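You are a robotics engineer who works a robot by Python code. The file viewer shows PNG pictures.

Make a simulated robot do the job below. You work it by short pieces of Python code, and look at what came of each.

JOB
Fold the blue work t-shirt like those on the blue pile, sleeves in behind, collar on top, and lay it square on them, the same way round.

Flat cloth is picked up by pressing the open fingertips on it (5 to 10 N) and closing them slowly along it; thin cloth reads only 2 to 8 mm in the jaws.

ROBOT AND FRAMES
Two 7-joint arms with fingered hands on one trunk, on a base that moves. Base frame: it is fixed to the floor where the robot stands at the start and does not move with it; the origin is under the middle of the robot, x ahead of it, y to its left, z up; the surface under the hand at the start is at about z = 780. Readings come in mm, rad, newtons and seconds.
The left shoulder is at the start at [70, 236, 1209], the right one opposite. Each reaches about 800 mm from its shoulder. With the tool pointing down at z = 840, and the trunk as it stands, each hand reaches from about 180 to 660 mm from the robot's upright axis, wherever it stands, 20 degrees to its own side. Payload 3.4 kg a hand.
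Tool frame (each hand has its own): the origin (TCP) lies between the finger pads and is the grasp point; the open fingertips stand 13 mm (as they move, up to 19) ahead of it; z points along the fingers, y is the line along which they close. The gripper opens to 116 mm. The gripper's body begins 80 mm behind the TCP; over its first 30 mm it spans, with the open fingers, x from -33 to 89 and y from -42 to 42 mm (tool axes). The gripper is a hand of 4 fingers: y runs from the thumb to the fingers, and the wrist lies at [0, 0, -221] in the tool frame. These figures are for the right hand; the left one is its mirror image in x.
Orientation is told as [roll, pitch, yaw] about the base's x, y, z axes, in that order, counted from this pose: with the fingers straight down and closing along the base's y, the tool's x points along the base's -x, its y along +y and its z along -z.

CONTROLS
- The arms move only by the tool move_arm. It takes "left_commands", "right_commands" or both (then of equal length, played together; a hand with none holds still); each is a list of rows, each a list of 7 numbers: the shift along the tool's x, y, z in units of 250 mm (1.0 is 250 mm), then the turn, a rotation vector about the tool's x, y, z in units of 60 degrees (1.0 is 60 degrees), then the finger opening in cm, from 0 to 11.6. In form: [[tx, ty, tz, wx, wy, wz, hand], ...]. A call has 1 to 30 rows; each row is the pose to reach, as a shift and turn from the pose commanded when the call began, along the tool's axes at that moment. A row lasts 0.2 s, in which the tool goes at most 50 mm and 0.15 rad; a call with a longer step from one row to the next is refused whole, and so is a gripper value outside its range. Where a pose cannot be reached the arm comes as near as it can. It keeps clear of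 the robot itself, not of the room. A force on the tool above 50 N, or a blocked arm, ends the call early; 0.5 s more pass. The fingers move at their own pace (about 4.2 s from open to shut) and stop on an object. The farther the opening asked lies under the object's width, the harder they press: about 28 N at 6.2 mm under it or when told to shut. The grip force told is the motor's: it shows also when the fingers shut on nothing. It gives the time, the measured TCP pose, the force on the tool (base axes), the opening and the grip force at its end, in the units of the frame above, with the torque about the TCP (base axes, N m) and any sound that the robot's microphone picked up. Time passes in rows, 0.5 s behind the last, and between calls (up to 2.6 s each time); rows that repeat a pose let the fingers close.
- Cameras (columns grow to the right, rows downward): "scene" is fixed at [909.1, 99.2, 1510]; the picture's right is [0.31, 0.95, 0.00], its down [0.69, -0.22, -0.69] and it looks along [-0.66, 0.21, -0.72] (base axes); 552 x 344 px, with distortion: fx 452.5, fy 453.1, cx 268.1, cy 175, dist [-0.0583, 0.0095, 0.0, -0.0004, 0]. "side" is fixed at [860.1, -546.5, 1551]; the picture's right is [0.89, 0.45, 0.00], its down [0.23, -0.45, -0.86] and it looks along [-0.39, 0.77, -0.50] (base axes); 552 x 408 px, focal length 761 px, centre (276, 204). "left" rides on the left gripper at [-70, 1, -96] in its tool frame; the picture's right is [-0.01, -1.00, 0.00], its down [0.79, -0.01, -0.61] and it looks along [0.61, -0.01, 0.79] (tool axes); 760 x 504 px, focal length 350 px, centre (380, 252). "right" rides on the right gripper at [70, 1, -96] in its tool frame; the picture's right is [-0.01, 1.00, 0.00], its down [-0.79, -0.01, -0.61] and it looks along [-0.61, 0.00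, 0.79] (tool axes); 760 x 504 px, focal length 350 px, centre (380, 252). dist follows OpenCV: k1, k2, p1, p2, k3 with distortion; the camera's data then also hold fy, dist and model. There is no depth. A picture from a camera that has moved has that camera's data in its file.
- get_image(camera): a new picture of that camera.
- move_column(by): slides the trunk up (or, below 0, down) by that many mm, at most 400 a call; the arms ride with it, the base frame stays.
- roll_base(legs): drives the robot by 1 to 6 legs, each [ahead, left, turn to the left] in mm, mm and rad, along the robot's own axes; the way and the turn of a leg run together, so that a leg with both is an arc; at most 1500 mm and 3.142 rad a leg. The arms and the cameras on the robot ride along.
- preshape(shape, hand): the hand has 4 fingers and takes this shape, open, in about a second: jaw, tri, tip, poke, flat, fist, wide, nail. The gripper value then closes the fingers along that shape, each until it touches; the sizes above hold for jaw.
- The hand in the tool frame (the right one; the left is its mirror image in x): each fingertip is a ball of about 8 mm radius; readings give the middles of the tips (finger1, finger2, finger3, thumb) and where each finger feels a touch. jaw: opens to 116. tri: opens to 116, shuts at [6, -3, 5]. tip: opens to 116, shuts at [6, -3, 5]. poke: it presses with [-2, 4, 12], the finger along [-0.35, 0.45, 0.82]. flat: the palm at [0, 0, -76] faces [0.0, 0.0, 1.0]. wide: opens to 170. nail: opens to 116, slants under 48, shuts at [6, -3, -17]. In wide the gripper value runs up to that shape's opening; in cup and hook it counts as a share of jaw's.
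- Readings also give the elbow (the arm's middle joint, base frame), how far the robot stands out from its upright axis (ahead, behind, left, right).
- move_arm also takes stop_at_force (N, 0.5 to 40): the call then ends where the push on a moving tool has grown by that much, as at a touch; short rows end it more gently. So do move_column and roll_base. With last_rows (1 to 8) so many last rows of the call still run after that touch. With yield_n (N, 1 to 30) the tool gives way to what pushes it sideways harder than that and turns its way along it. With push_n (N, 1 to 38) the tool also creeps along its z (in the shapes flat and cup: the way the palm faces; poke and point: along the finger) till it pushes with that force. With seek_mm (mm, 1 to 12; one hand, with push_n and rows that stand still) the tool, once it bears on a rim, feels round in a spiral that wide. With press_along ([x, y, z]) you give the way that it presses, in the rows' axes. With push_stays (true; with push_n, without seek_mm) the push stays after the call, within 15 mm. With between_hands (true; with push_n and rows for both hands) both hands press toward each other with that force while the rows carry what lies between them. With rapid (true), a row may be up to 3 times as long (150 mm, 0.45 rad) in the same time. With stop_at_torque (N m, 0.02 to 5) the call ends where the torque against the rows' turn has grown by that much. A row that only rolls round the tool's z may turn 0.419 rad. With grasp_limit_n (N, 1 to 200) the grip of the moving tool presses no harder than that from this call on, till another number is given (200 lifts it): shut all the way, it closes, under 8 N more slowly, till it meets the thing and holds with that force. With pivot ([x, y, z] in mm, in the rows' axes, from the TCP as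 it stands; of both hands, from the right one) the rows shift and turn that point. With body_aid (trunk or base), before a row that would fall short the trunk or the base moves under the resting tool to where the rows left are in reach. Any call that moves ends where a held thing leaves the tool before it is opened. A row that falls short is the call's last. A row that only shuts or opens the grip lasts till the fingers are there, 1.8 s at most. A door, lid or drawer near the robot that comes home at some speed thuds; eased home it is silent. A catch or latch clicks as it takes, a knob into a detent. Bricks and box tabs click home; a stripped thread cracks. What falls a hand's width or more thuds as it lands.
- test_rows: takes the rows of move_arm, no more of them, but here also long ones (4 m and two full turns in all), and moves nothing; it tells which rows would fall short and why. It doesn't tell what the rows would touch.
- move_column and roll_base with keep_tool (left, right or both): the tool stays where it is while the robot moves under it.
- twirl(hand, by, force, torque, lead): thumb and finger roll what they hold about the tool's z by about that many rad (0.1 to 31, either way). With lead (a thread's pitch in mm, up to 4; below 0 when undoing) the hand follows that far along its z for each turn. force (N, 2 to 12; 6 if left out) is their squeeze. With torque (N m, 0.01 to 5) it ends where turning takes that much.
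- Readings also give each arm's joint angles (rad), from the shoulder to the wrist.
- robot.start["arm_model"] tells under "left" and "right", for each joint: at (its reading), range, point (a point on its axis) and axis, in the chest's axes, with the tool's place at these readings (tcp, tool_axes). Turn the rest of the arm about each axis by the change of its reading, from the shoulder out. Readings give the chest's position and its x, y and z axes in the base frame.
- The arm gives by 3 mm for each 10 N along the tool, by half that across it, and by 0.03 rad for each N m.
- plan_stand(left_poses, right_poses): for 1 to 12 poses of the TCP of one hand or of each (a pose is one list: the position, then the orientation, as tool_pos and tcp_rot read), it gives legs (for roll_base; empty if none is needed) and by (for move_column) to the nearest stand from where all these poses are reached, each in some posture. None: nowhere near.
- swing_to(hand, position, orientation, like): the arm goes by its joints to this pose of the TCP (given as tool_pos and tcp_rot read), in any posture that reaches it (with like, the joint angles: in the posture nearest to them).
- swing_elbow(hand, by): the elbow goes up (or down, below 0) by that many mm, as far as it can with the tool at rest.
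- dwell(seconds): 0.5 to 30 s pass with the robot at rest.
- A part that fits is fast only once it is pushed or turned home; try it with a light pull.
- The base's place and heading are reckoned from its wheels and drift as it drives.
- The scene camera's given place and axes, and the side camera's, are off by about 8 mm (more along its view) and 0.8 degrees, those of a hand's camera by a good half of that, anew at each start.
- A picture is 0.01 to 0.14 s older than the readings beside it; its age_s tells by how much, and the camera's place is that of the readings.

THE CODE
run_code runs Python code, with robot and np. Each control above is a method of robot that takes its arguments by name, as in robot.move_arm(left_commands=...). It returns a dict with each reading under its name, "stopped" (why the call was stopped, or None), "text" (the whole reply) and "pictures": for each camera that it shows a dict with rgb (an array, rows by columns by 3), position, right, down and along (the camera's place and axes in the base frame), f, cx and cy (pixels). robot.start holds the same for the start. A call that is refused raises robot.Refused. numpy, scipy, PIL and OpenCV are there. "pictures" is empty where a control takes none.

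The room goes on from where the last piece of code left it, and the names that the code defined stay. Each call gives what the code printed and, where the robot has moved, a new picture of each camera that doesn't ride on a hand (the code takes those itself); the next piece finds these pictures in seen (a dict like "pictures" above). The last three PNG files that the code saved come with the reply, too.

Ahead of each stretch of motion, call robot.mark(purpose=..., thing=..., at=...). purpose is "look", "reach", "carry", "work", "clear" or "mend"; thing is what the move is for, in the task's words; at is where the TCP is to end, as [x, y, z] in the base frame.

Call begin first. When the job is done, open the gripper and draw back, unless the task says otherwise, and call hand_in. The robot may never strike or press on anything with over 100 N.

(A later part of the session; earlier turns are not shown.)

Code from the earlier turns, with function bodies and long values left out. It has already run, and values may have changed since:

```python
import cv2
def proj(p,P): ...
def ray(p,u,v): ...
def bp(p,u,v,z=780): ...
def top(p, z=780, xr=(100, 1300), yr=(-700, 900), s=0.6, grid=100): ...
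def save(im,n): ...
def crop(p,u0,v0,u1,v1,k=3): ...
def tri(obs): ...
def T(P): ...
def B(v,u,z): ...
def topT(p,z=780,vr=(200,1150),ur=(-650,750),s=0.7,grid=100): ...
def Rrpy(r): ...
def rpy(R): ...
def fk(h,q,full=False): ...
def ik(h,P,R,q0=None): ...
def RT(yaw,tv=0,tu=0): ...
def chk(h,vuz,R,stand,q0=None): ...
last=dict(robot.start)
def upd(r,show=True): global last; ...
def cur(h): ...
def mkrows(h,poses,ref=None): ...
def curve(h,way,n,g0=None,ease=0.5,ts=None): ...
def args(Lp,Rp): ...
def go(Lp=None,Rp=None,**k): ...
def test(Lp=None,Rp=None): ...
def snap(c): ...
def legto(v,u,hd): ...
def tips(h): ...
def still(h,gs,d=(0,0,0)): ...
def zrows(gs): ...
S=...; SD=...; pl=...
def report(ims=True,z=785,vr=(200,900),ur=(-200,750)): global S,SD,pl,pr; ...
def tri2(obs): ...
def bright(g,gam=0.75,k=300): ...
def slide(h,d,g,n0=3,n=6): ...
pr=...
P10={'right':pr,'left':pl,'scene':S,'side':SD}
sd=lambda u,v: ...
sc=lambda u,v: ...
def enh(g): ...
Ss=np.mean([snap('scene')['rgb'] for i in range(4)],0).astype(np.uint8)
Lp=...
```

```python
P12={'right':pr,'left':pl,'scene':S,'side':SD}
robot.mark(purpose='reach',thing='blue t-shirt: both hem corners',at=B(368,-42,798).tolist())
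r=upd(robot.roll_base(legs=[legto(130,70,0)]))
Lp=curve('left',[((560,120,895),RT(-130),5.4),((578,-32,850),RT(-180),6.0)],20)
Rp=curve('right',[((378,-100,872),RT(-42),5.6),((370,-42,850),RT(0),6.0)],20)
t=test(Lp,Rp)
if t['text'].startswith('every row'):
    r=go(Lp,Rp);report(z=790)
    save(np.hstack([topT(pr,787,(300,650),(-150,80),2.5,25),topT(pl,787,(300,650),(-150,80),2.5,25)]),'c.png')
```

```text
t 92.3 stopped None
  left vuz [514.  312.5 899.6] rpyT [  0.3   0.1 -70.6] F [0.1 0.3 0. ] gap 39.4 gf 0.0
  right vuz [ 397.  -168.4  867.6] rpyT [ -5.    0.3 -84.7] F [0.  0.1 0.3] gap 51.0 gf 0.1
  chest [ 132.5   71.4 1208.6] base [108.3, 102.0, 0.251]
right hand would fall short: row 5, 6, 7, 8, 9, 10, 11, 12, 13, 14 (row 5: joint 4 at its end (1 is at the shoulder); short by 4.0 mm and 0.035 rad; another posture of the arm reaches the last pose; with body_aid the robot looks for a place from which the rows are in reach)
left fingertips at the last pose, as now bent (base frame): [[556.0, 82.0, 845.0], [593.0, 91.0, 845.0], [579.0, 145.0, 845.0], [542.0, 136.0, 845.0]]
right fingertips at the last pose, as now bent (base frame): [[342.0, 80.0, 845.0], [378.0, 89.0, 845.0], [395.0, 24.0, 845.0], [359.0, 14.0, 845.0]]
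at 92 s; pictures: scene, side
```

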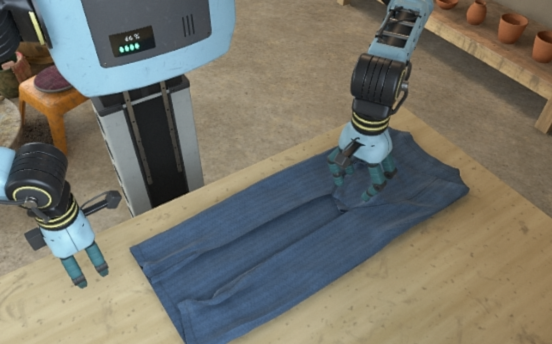

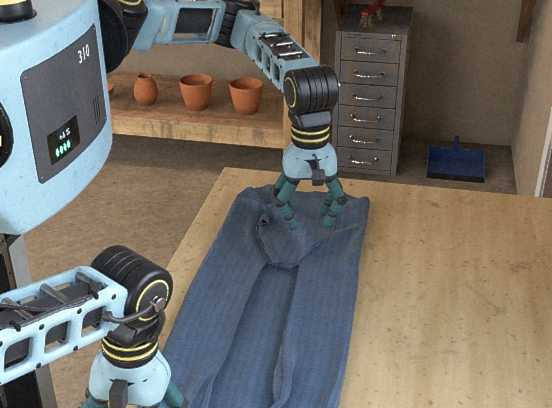

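```python
Rp=curve('right',[((402,-90,858),RT(-42,-3),5.6),((372,-42,838),RT(0),6.0)],20)
Lp=curve('left',[((560,120,890),RT(-130),5.4),((578,-32,838),RT(-180),6.0)],20)
t=test(Lp,Rp)
if t['text'].startswith('every row'):
    r=go(Lp,Rp);report(z=790)
    save(np.hstack([topT(pr,787,(300,650),(-150,80),2.5,25),topT(pl,787,(300,650),(-150,80),2.5,25)]),'c.png')
```

```text
every row is in reach
left fingertips at the last pose, as now bent (base frame): [[556.0, 82.0, 833.0], [593.0, 91.0, 833.0], [579.0, 145.0, 833.0], [542.0, 136.0, 833.0]]
right fingertips at the last pose, as now bent (base frame): [[344.0, 80.0, 833.0], [380.0, 90.0, 833.0], [397.0, 24.0, 833.0], [361.0, 15.0, 833.0]]
t 97.7 stopped None
  left vuz [577.8 -32.4 837.9] rpyT [  -0.1    0.2 -179.8] F [-0.2  0.1  0.1] gap 58.9 gf 0.1
  right vuz [371.8 -42.8 837.9] rpyT [ 0.3 -0.1 -0.1] F [-0.  -0.5 -0.1] gap 59.5 gf 0.1
  chest [ 132.9   69.5 1208.5] base [108.3, 102.0, 0.251]
at 98 s; pictures: scene, side, a.png, b.png, c.png
```

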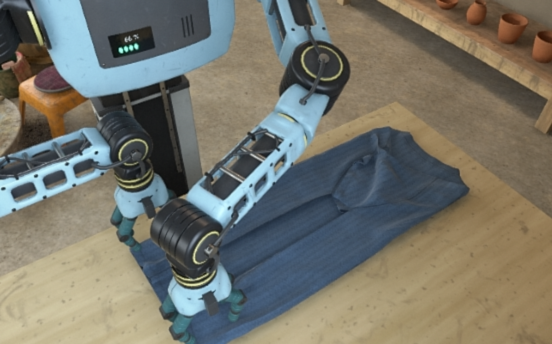

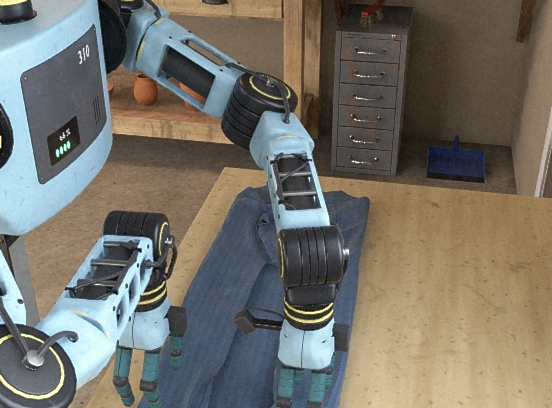

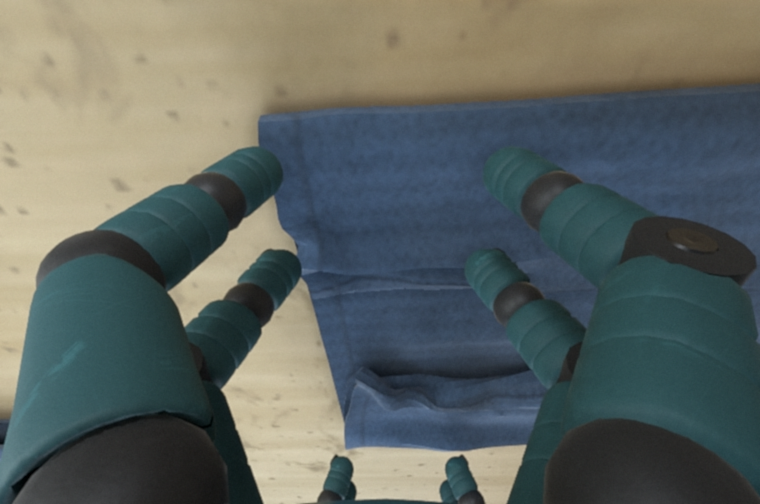

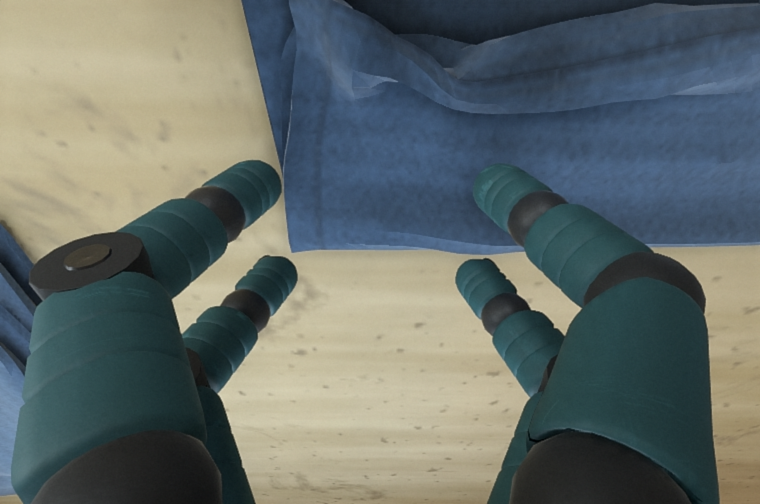

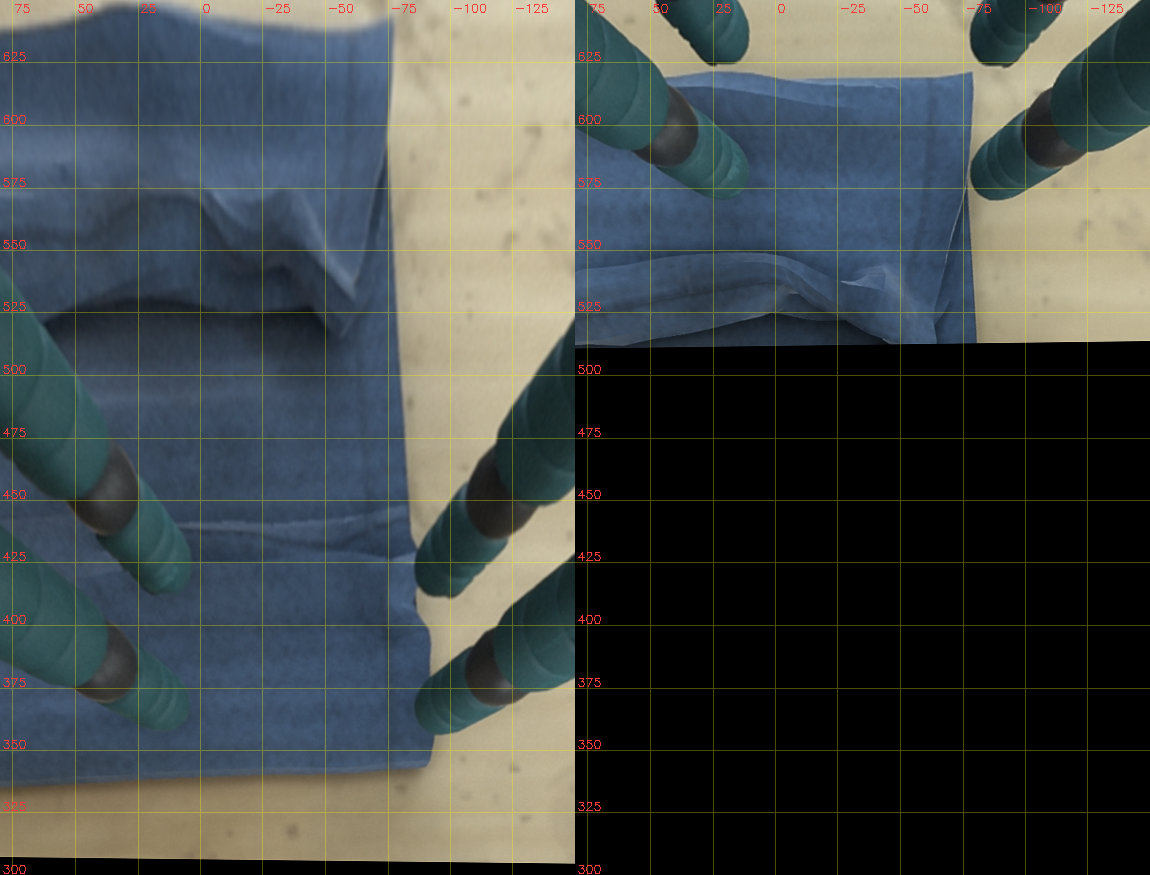

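```python
Lp=curve('left',[((584,-32,800),RT(-178),6.0)],4)
Rp=curve('right',[((372,-46,800),RT(2),6.0)],4)
t=test(Lp,Rp)
if t['text'].startswith('every row'):
    r=go(Lp,Rp)
    gs=[6.0]*4+list(np.linspace(6,0,12)[1:])+[0]
    r=upd(robot.move_arm(left_commands=zrows(gs),right_commands=zrows(gs),push_n=7))
    print(r['left_fingertips'],r['right_fingertips'])
    report(z=788)
```

```text
every row is in reach
left fingertips at the last pose, as now bent (base frame): [[565.0, 74.0, 795.0], [602.0, 85.0, 795.0], [581.0, 156.0, 795.0], [544.0, 146.0, 796.0]]
right fingertips at the last pose, as now bent (base frame): [[342.0, 80.0, 796.0], [379.0, 90.0, 795.0], [401.0, 18.0, 795.0], [364.0, 7.0, 795.0]]
t 99.0 stopped None
  left vuz [583.8 -31.8 800. ] rpyT [  -0.2    0.  -178.3] F [ 0.2 -0.1  2. ] gap 58.9 gf 0.0
  right vuz [371.9 -45.8 799.9] rpyT [-0.3  0.   2.1] F [-0.5  0.2  1.2] gap 59.5 gf 0.1
  chest [ 132.8   69.6 1208.5] base [108.3, 102.0, 0.251]
t 107.2 stopped None
  left vuz [583.5 -31.5 794.6] rpyT [  -0.2    0.  -178.3] F [-0.5  1.6  6.7] gap 15.1 gf 27.9
  right vuz [371.7 -44.7 794. ] rpyT [-0.2 -0.3  2.2] F [0.5 0.6 6.2] gap 14.0 gf 28.1
  chest [ 131.7   70.4 1208.6] base [108.3, 102.0, 0.251]
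[[-18.6, 10.5, 1.5], [19.6, 8.7, 2.0], [18.7, -8.7, 2.8], [-17.5, -10.0, 1.6]] [[18.5, 6.1, 1.6], [-19.2, 8.1, 1.4], [-18.8, -9.1, 1.0], [19.2, -10.0, 1.8]]
at 107 s; pictures: scene, side, a.png, b.png, c.png
```

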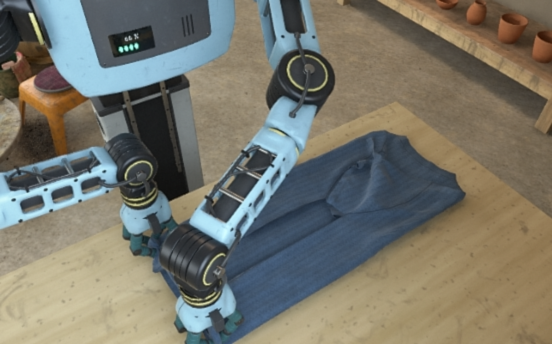

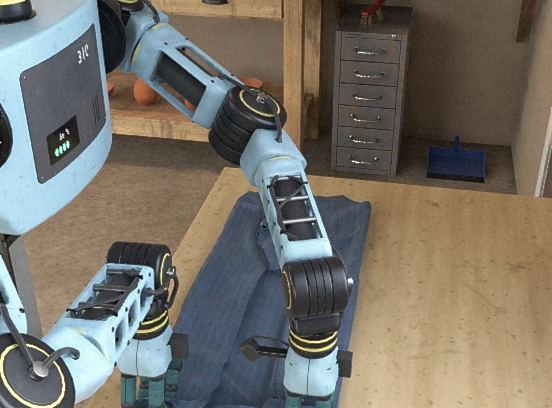

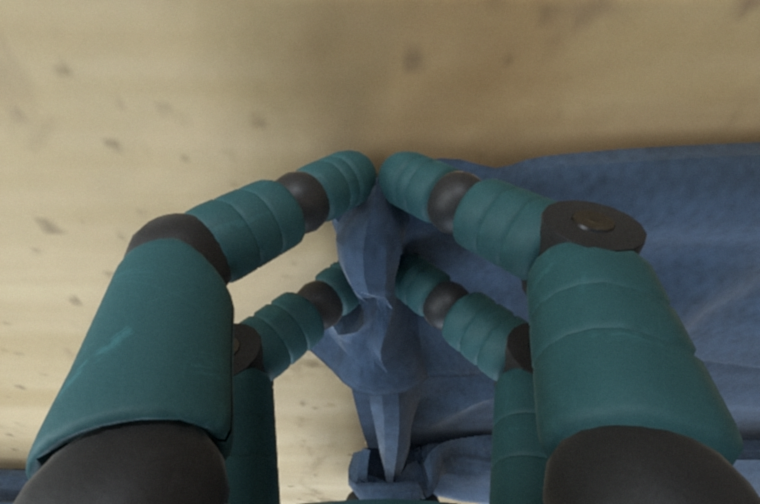

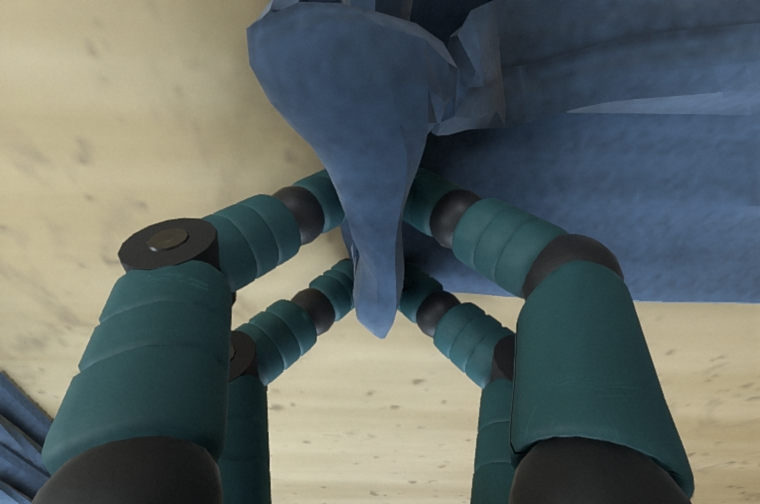

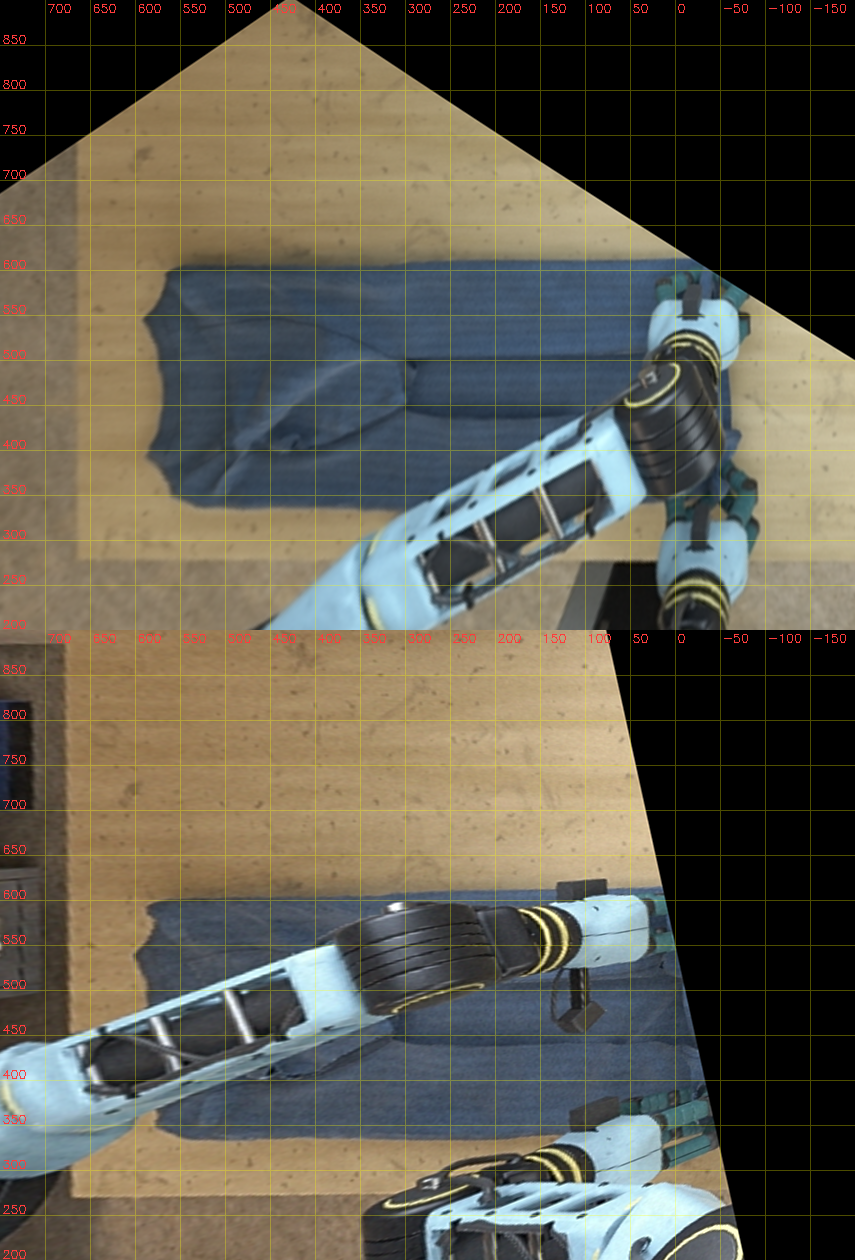

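```python
print('t',last['t'],T(last['left_tool_pos']),T(last['right_tool_pos']),last['left_finger_gap'],last['right_finger_gap'])
robot.mark(purpose='work',thing='blue t-shirt: fold the hem up to the shoulders',at=B(366,450,825).tolist())
ts=[0,.3,.66,1]
Lp=curve('left',[((583,0,880),RT(-179),0),((582,38,980),RT(-180),0),((580,70,1070),RT(-180),0)],14,g0=0,ts=ts)
Rp=curve('right',[((371,-10,880),RT(1),0),((370,32,980),RT(0),0),((368,68,1070),RT(0),0)],14,g0=0,ts=ts)
t=test(Lp,Rp)
if t['text'].startswith('every row'):
    r=go(Lp,Rp);report(z=784)
```

```text
t 107.2 [583.5 -31.5 794.6] [371.65 -44.68 794.  ] 15.1 14.0
every row is in reach
left fingertips at the last pose, as now bent (base frame): [[529.0, 200.0, 1065.0], [565.0, 210.0, 1064.0], [561.0, 228.0, 1064.0], [525.0, 219.0, 1064.0]]
right fingertips at the last pose, as now bent (base frame): [[321.0, 159.0, 1066.0], [358.0, 170.0, 1065.0], [362.0, 154.0, 1065.0], [325.0, 143.0, 1065.0]]
t 111.1 stopped None
  left vuz [ 580.9   71.8 1066.6] rpyT [   0.2   -0.3 -179.8] F [-0.3  0.4 -0.6] gap 15.0 gf 28.5
  right vuz [ 369.8   68.2 1067.4] rpyT [ 0.1  0.3 -0.2] F [-0.1 -0.3 -0.2] gap 13.8 gf 28.2
  chest [ 133.3   71.  1208.4] base [108.3, 102.0, 0.251]
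at 111 s; pictures: scene, side, a.png, b.png, c.png
```

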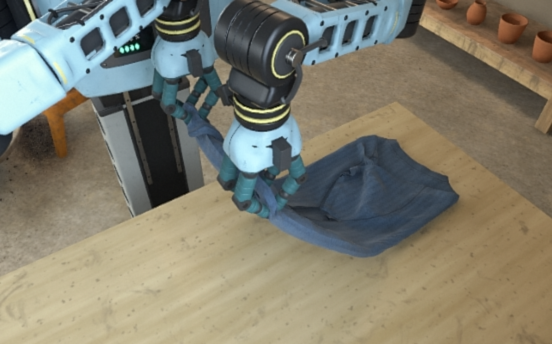

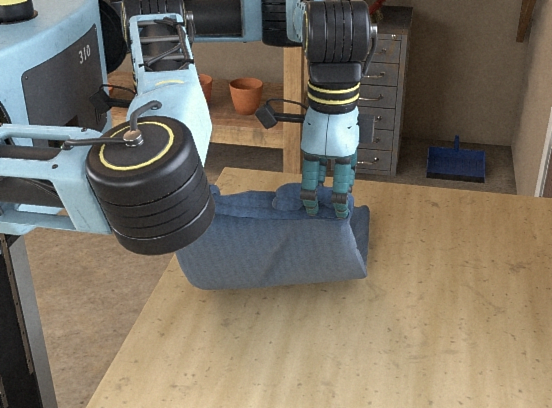

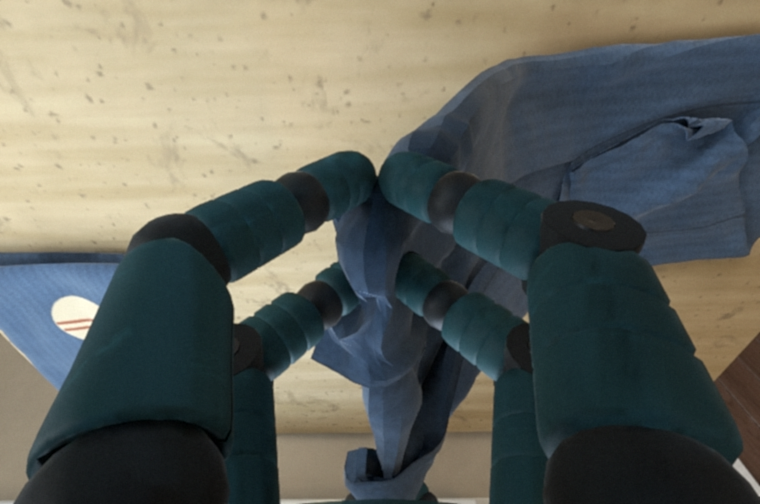

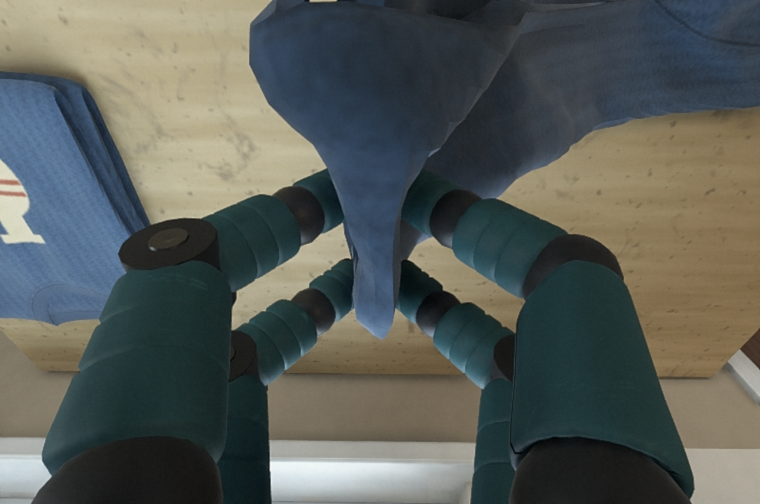

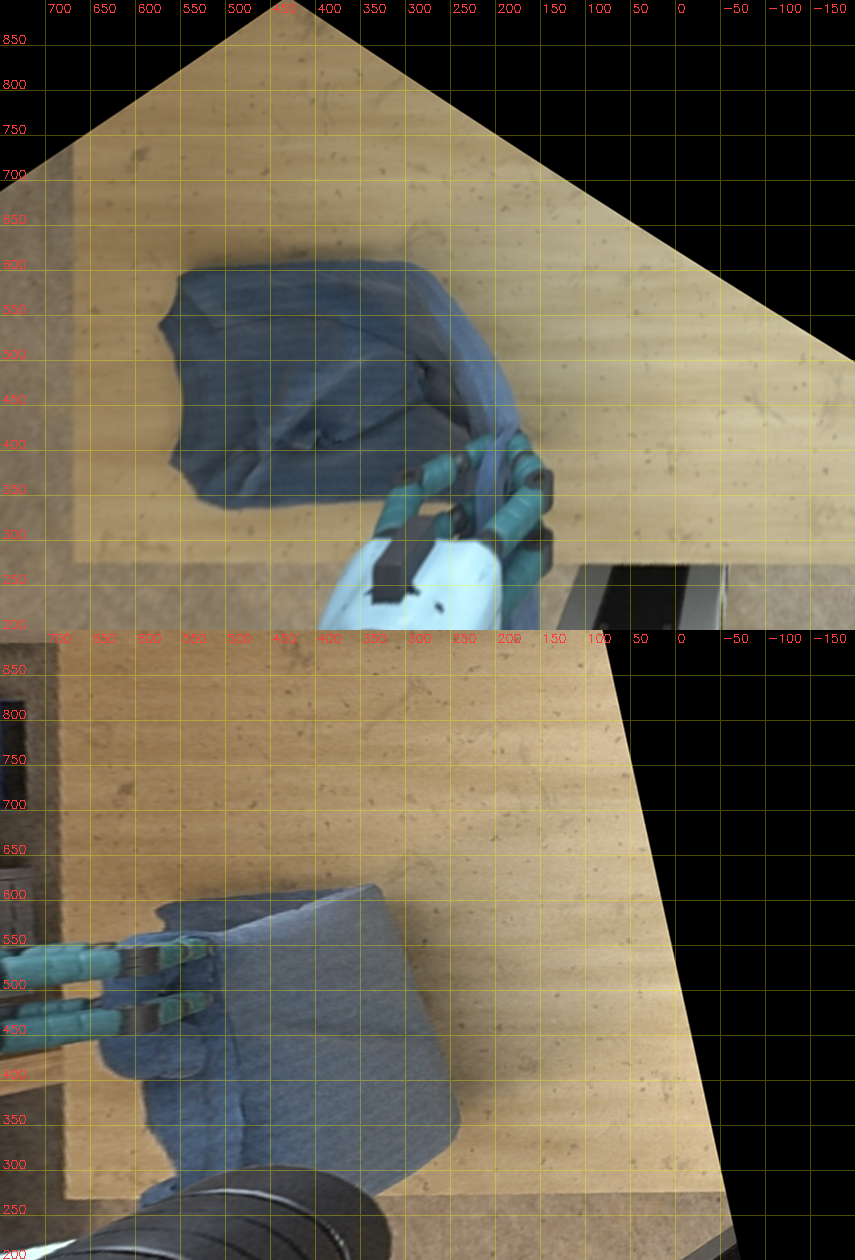

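```python
P13={'right':pr,'left':pl,'scene':S,'side':SD}
r=upd(robot.roll_base(legs=[legto(130,280,0)]))
S=snap('scene');save(topT(S,784,vr=(200,700),ur=(0,750),s=1.2,grid=50),'d.png')
ts=[0,.35,.7,1]
for ll in (8,14,20,26):
    Lp=curve('left',[((579,360,992),RT(-181,0,ll*.3),0),((577,435,905),RT(-182,0,ll*.7),0),((575,492,836),RT(-182,0,ll),0)],16,g0=0,ts=ts)
    Rp=curve('right',[((366,354,992),RT(-1,0,ll*.3),0),((364,427,905),RT(-2,0,ll*.7),0),((362,482,836),RT(-2,0,ll),0)],16,g0=0,ts=ts)
    t=robot.test_rows(**args(Lp,Rp));print(ll,t['text'][:250])
    if t['text'].startswith('every row'):break
```

```text
t 116.3 stopped None
  left vuz [ 579.7  284.9 1066.9] rpyT [   0.2   -0.3 -179.6] F [-0.2  0.4  0. ] gap 14.9 gf 28.4
  right vuz [ 368.8  280.9 1067.3] rpyT [ 0.1  0.3 -0. ] F [-0.1 -0.2  0.2] gap 13.8 gf 27.9
  chest [ 132.2  282.8 1208.4] base [56.9, 308.1, 0.257]
8 every row is in reach
left fingertips at the last pose, as now bent (base frame): [[417.0, 607.0, 832.0], [454.0, 616.0, 832.0], [450.0, 634.0, 835.0], [414.0, 627.0, 835.0]]
right fingertips at the last pose, as now bent (base frame): [[210.0, 559.0
at 117 s; pictures: scene, side, d.png
```

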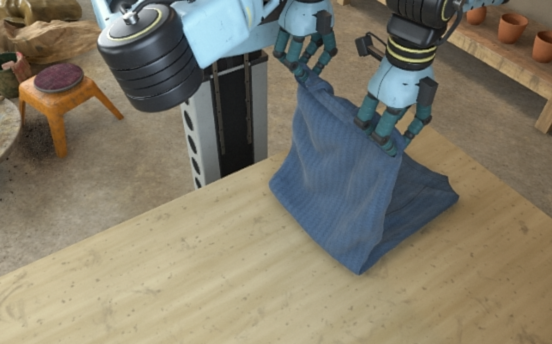

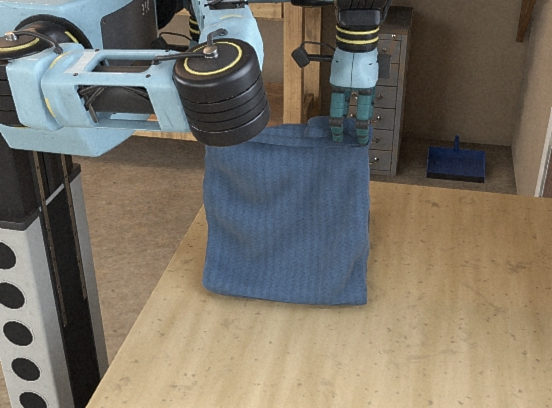

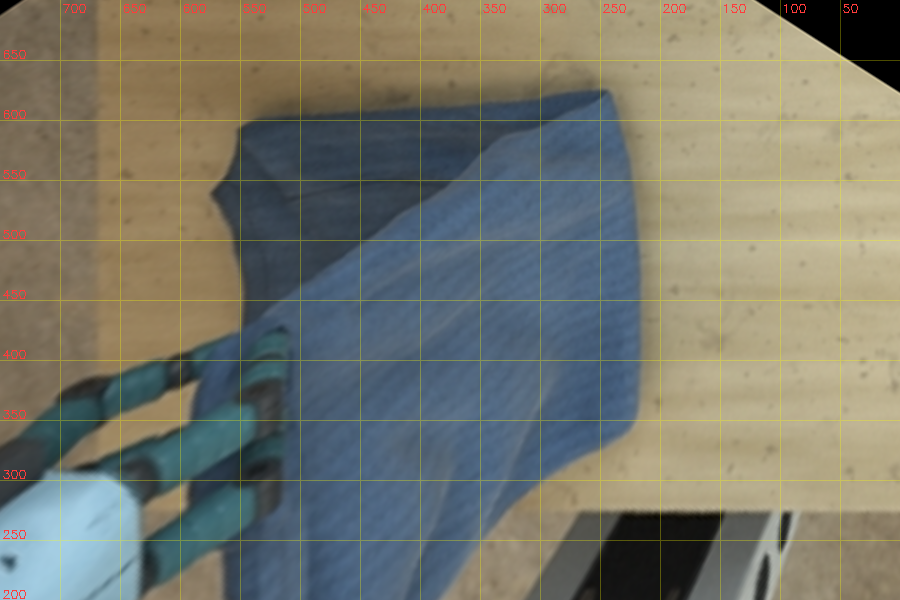

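```python
r=go(Lp,Rp);report(z=790,ur=(0,750),vr=(200,750))
```

```text
t 123.8 stopped None
  left vuz [575.1 493.1 835.5] rpyT [  -7.7    0.  -181.8] F [-0.8 -0.4 -0.5] gap 14.5 gf 28.7
  right vuz [361.7 482.4 835.7] rpyT [ 7.7  0.4 -1.7] F [0.1 0.2 0.4] gap 13.7 gf 28.0
  chest [ 131.8  285.3 1208. ] base [56.9, 308.1, 0.257]
at 124 s; pictures: scene, side, a.png, b.png, c.png
```

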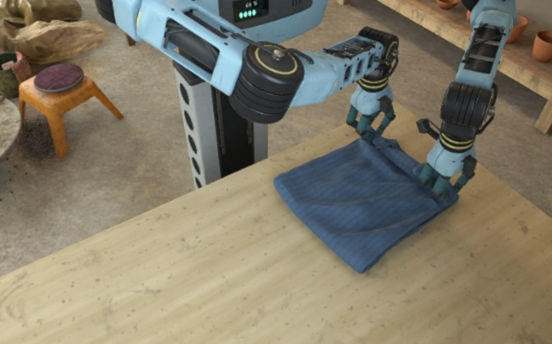

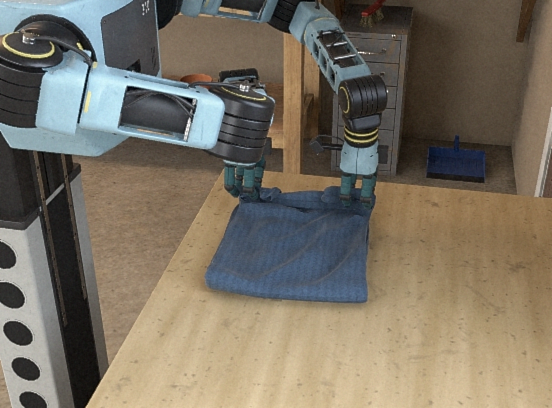

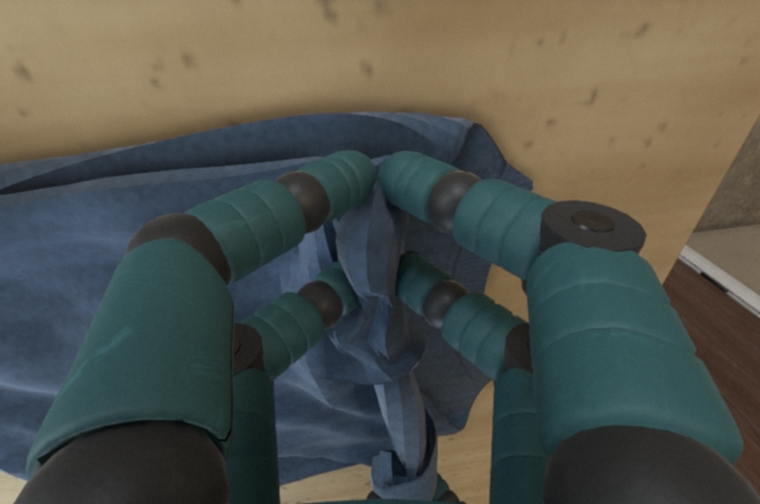

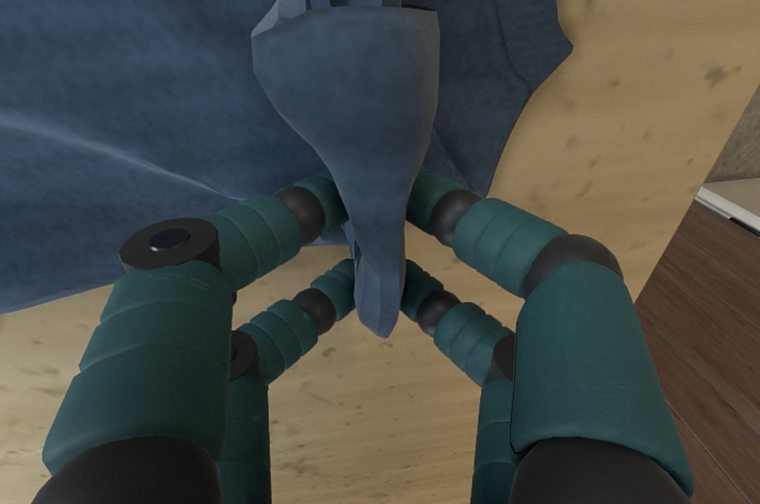

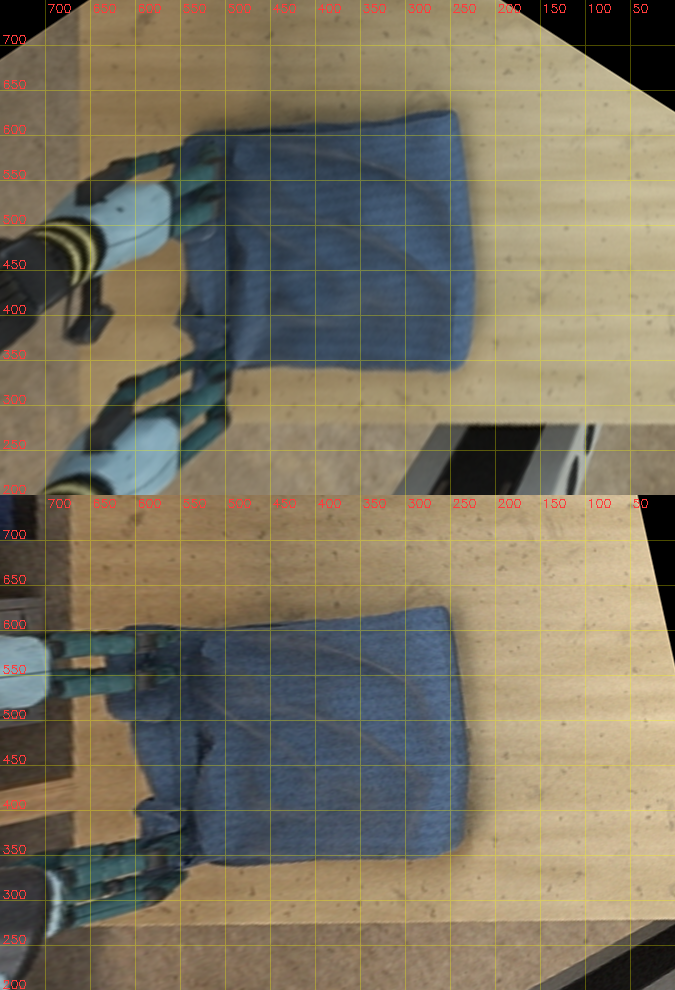

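```python
P14={'right':pr,'left':pl,'scene':S,'side':SD}
robot.mark(purpose='clear',thing='blue t-shirt: let go of the hem',at=B(362,510,832).tolist())
ts=[0,.25,1]
Lp=curve('left',[((575,497,826),RT(-182,0,8),1.0),((575,512,832),RT(-182,0,12),5.5)],12,g0=0.5,ts=ts,ease=0)
Rp=curve('right',[((361,486,826),RT(-2,0,8),1.0),((361,501,832),RT(-2,0,12),5.5)],12,g0=0.5,ts=ts,ease=0)
t=test(Lp,Rp)
if t['text'].startswith('every row'):
    r=go(Lp,Rp);report(z=800,ur=(0,750),vr=(200,750))
    print(tips('left'),tips('right'))
    save(np.vstack([bright(crop(SD,190,140,410,320,4)),bright(crop(S,260,100,480,280,4))]),'c.png')
```

```text
every row is in reach
left fingertips at the last pose, as now bent (base frame): [[412.0, 627.0, 828.0], [449.0, 635.0, 828.0], [445.0, 653.0, 832.0], [409.0, 646.0, 833.0]]
right fingertips at the last pose, as now bent (base frame): [[204.0, 577.0, 832.0], [241.0, 587.0, 832.0], [245.0, 571.0, 828.0], [208.0, 562.0, 828.0]]
t 126.8 stopped None
  left vuz [574.4 511.7 832.3] rpyT [ -12.    -0.6 -182.1] F [-0.5 -0.2 -0.7] gap 54.0 gf 0.1
  right vuz [360.8 500.6 832.2] rpyT [12.2  0.3 -2.2] F [-0.1  0.  -0.1] gap 54.5 gf 0.1
  chest [ 131.8  285.4 1208. ] base [56.9, 308.1, 0.257]
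[[554.29 479.27 819.94]
 [592.25 477.41 820.38]
 [594.89 545.71 834.98]
 [557.85 548.08 834.44]] [[343.3  536.47 834.28]
 [381.7  535.84 834.98]
 [378.28 466.3  820.03]
 [340.68 467.03 820.17]]
at 127 s; pictures: scene, side, a.png, b.png, c.png
```

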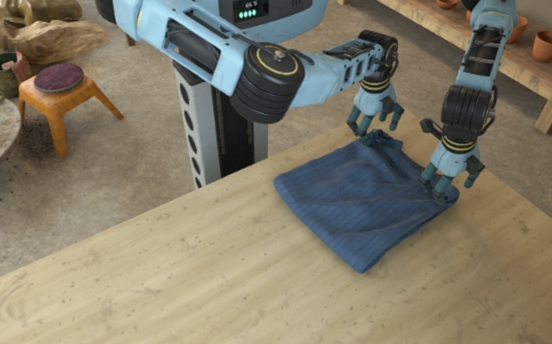

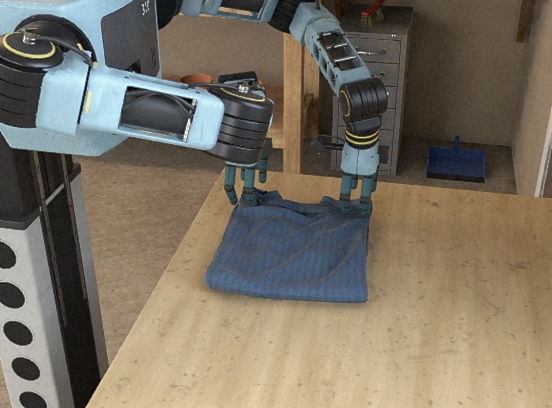

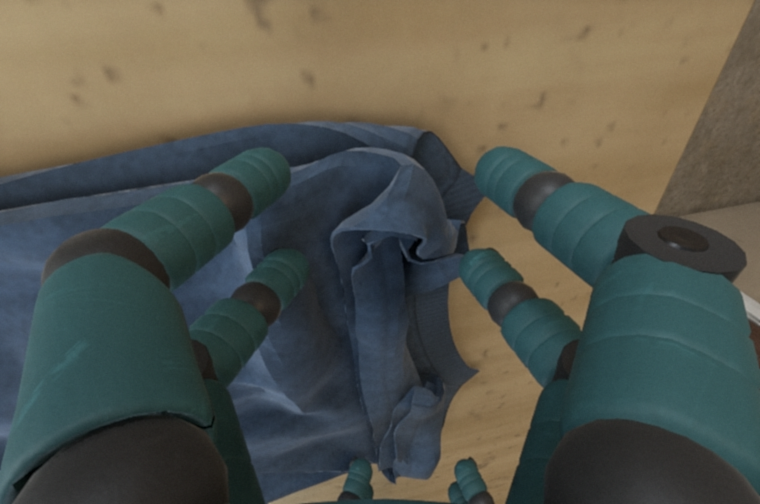

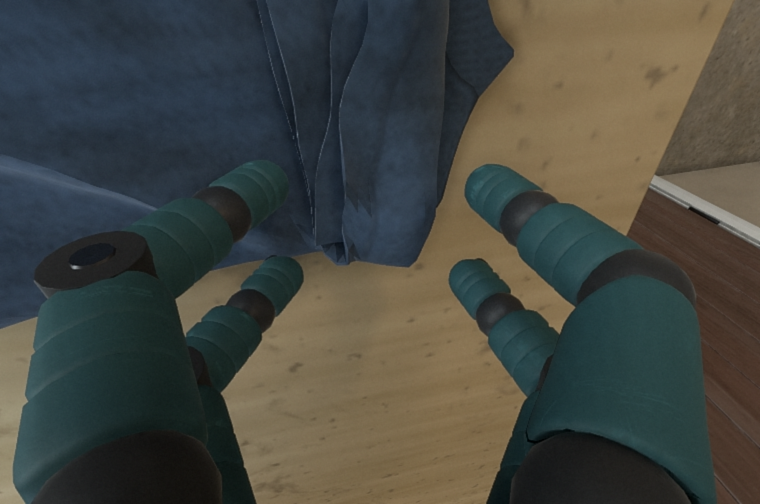

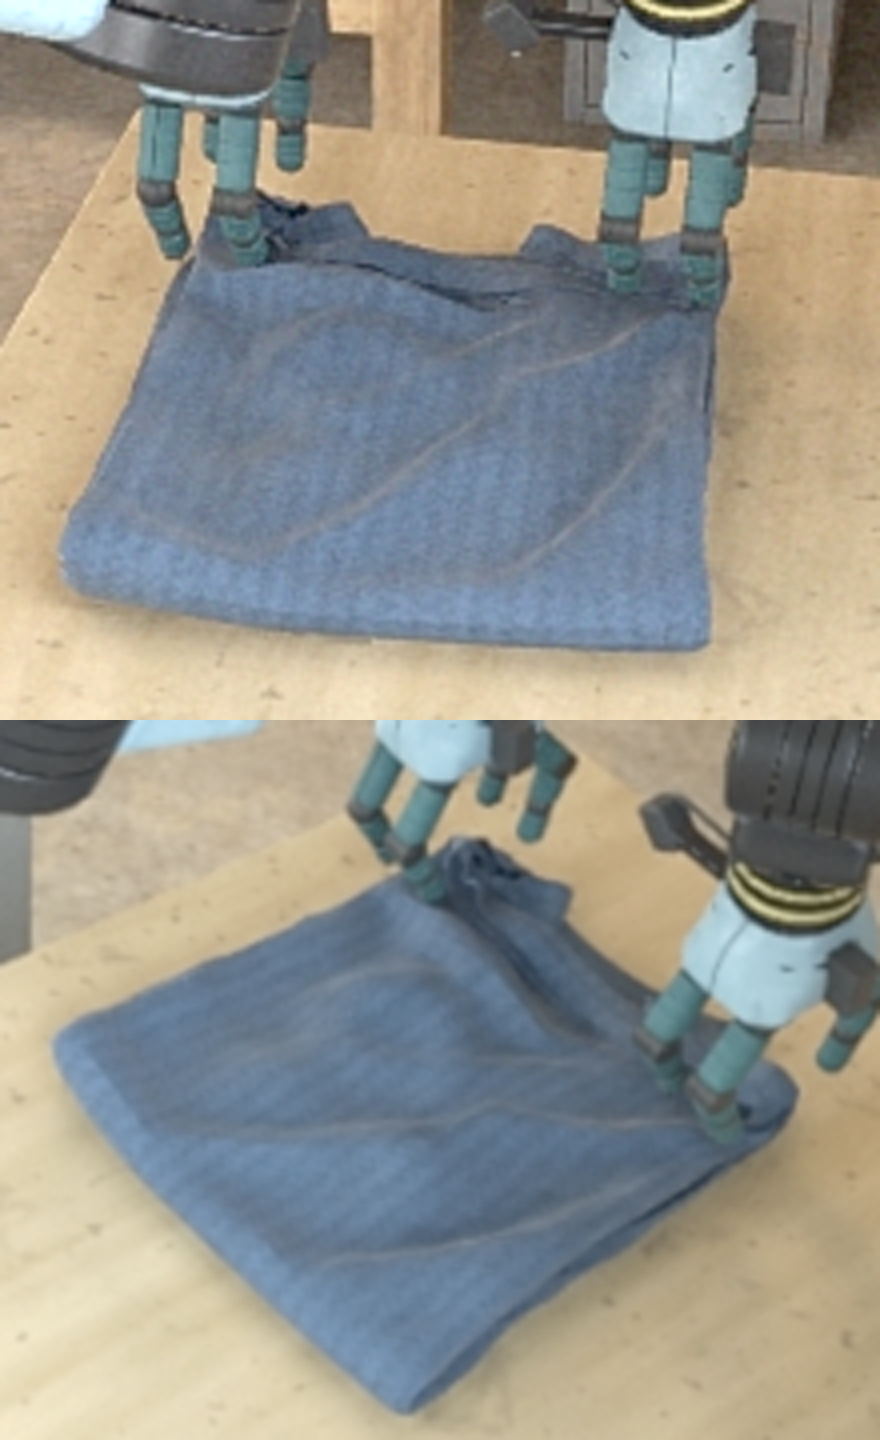

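```python
P15={'right':pr,'left':pl,'scene':S,'side':SD}
for z in (800,812):
    print(z,'L',[T(bp(pl,u,v,z))[:2].round() for u,v in [(258,0),(300,150),(313,235),(340,110),(445,50),(437,200),(415,265),(513,50)]])
    print(z,'R',[T(bp(pr,u,v,z))[:2].round() for u,v in [(333,240),(350,330),(375,450),(400,165),(455,235),(418,350),(320,160),(484,192),(476,372)]])
save(bright(crop(pr,260,110,520,500,2.6)),'a.png')
def pose(vuz,R,g): return (B(*vuz),R,g)
for lean in (5,8,12):
    Rp=[pose((374,462,808),RT(-2,0,lean),1),pose((374,510,808),RT(-2,0,lean),10)]
    print(lean,robot.test_rows(**args(None,Rp))['text'][:200])
```

```text
800 L [array([507., 485.]), array([551., 490.]), array([589., 489.]), array([539., 505.]), array([523., 543.]), array([580., 544.]), array([614., 535.]), array([524., 568.])]
800 R [array([378., 486.]), array([439., 488.]), array([586., 493.]), array([348., 517.]), array([387., 543.]), array([469., 527.]), array([342., 486.]), array([366., 555.]), array([507., 569.])]
812 L [array([507., 486.]), array([547., 490.]), array([581., 489.]), array([536., 504.]), array([521., 538.]), array([573., 539.]), array([604., 531.]), array([522., 561.])]
812 R [array([370., 486.]), array([425., 487.]), array([558., 492.]), array([343., 514.]), array([378., 538.]), array([452., 523.]), array([337., 486.]), array([359., 548.]), array([487., 561.])]
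5 right hand would fall short: row 2 (row 2: the arm would meet the robot's body; short by 27.0 mm and 0.0 rad; no clear posture reaches the last pose from here; it does with the base 71.0 mm ahead and 
8 right hand would fall short: row 2 (row 2: the arm would meet the robot's body; short by 15.0 mm and 0.0 rad; the last pose is in reach with the trunk moved by -100.0 mm; with body_aid the robot looks
12 every row is in reach
right fingertips at the last pose, as now bent (base frame): [[208.0, 618.0, 810.0], [246.0, 626.0, 810.0], [260.0, 559.0, 796.0], [223.0, 550.0, 796.0]]
at 127 s; pictures: scene, side, a.png
```

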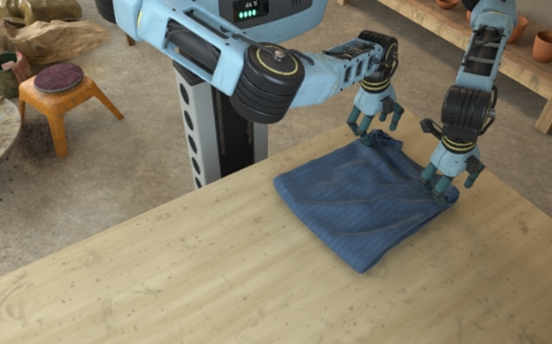

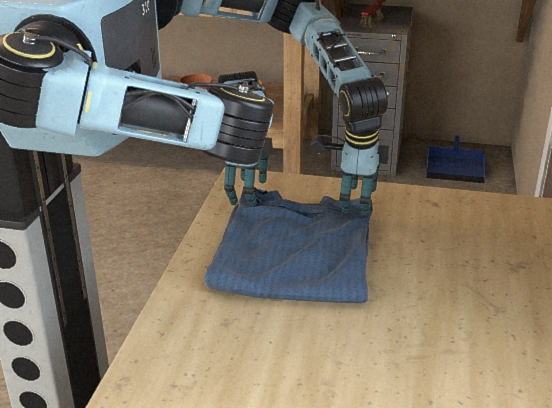

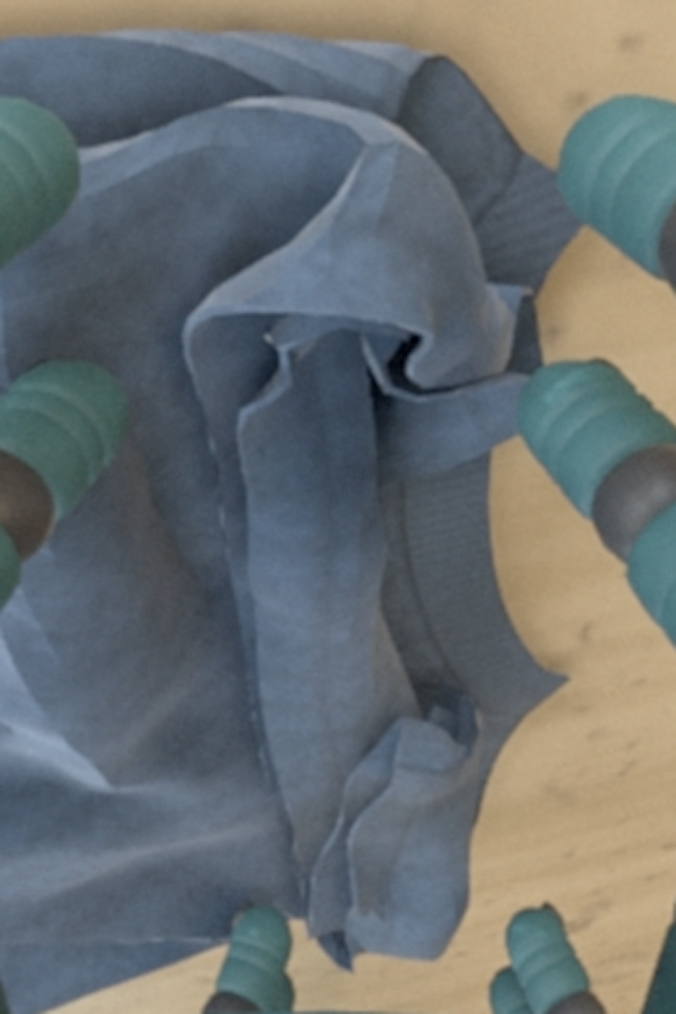

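```python
robot.mark(purpose='work',thing='blue t-shirt: smooth the hem flat',at=B(374,503,810).tolist())
Lp=curve('left',[((572,478,838),RT(-182,0,8),2.6),((570,462,826),RT(-182,0,6),1.0),((570,462,804),RT(-182,0,6),1.0)],12,ts=[0,.45,.75,1],ease=0)
Rp=curve('right',[((370,474,840),RT(-2,0,8),2.6),((378,460,828),RT(-2,0,6),1.0),((378,460,804),RT(-2,0,6),1.0)],12,ts=[0,.45,.75,1],ease=0)
t=test(Lp,Rp)
if t['text'].startswith('every row'):
    r=go(Lp,Rp)
    def spread(h,yaw,l0,l1,g1,n=17):
        P,R=cur(h);p=T(P);out=[(P,R,1.0)]*3
        def off(g,l):
            l=np.radians(l);a=g*5+8
            return np.array([0,a*np.cos(l)-5*np.sin(l),a*np.sin(l)+5*np.cos(l)])
        for k in range(1,n+1):
            g=1+(g1-1)*k/n;l=l0+(l1-l0)*k/n
            out.append((B(*(p-off(1,l0)+off(g,l))),RT(yaw,0,l),g))
        return out+[out[-1]]
    Lp=spread('left',-182,6,7,9.5);Rp=spread('right',-2,6,10,9.5)
    t=test(Lp,Rp)
    if t['text'].startswith('every row'):
        r=go(Lp,Rp,push_n=3)
    report(z=800,ur=(0,750),vr=(200,750))
    print(tips('left'),tips('right'))
    save(np.vstack([bright(crop(SD,190,140,410,320,4)),bright(crop(S,260,100,480,280,4))]),'c.png')
```

```text
every row is in reach
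left fingertips at the last pose, as now bent (base frame): [[426.0, 552.0, 795.0], [463.0, 561.0, 795.0], [448.0, 628.0, 803.0], [412.0, 621.0, 803.0]]
right fingertips at the last pose, as now bent (base frame): [[225.0, 570.0, 803.0], [262.0, 578.0, 803.0], [277.0, 510.0, 795.0], [240.0, 501.0, 795.0]]
t 129.7 stopped None
  left vuz [570.3 462.4 804.6] rpyT [  -6.3   -0.3 -182.1] F [ 0.7 -0.3  2.7] gap 9.0 gf 0.2
  right vuz [377.7 459.4 804.8] rpyT [ 6.2  0.1 -2.2] F [-0.   0.3  3.9] gap 10.6 gf 0.0
  chest [ 131.5  284.7 1208.9] base [56.9, 308.1, 0.257]
every row is in reach
left fingertips at the last pose, as now bent (base frame): [[410.0, 616.0, 803.0], [447.0, 623.0, 803.0], [442.0, 647.0, 805.0], [406.0, 640.0, 806.0]]
right fingertips at the last pose, as now bent (base frame): [[219.0, 589.0, 809.0], [256.0, 597.0, 809.0], [262.0, 573.0, 806.0], [225.0, 564.0, 806.0]]
t 134.6 stopped None
  left vuz [569.7 503.2 808.5] rpyT [  -6.6   -0.4 -182.1] F [-0.2 -1.7  3.5] gap 86.5 gf 6.2
  right vuz [377.4 500.1 811.7] rpyT [ 9.5  0.5 -1.7] F [ 0.2 -1.1  2.4] gap 69.2 gf 5.1
  chest [ 131.   284.2 1208.9] base [56.9, 308.0, 0.257]
[[549.02 456.09 796.37]
 [587.17 456.96 795.76]
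 [589.96 544.97 807.34]
 [554.26 550.98 807.83]] [[359.1  535.55 811.43]
 [397.67 534.12 810.83]
 [394.84 460.32 798.36]
 [357.59 459.19 799.44]]
at 135 s; pictures: scene, side, a.png, b.png, c.png
```

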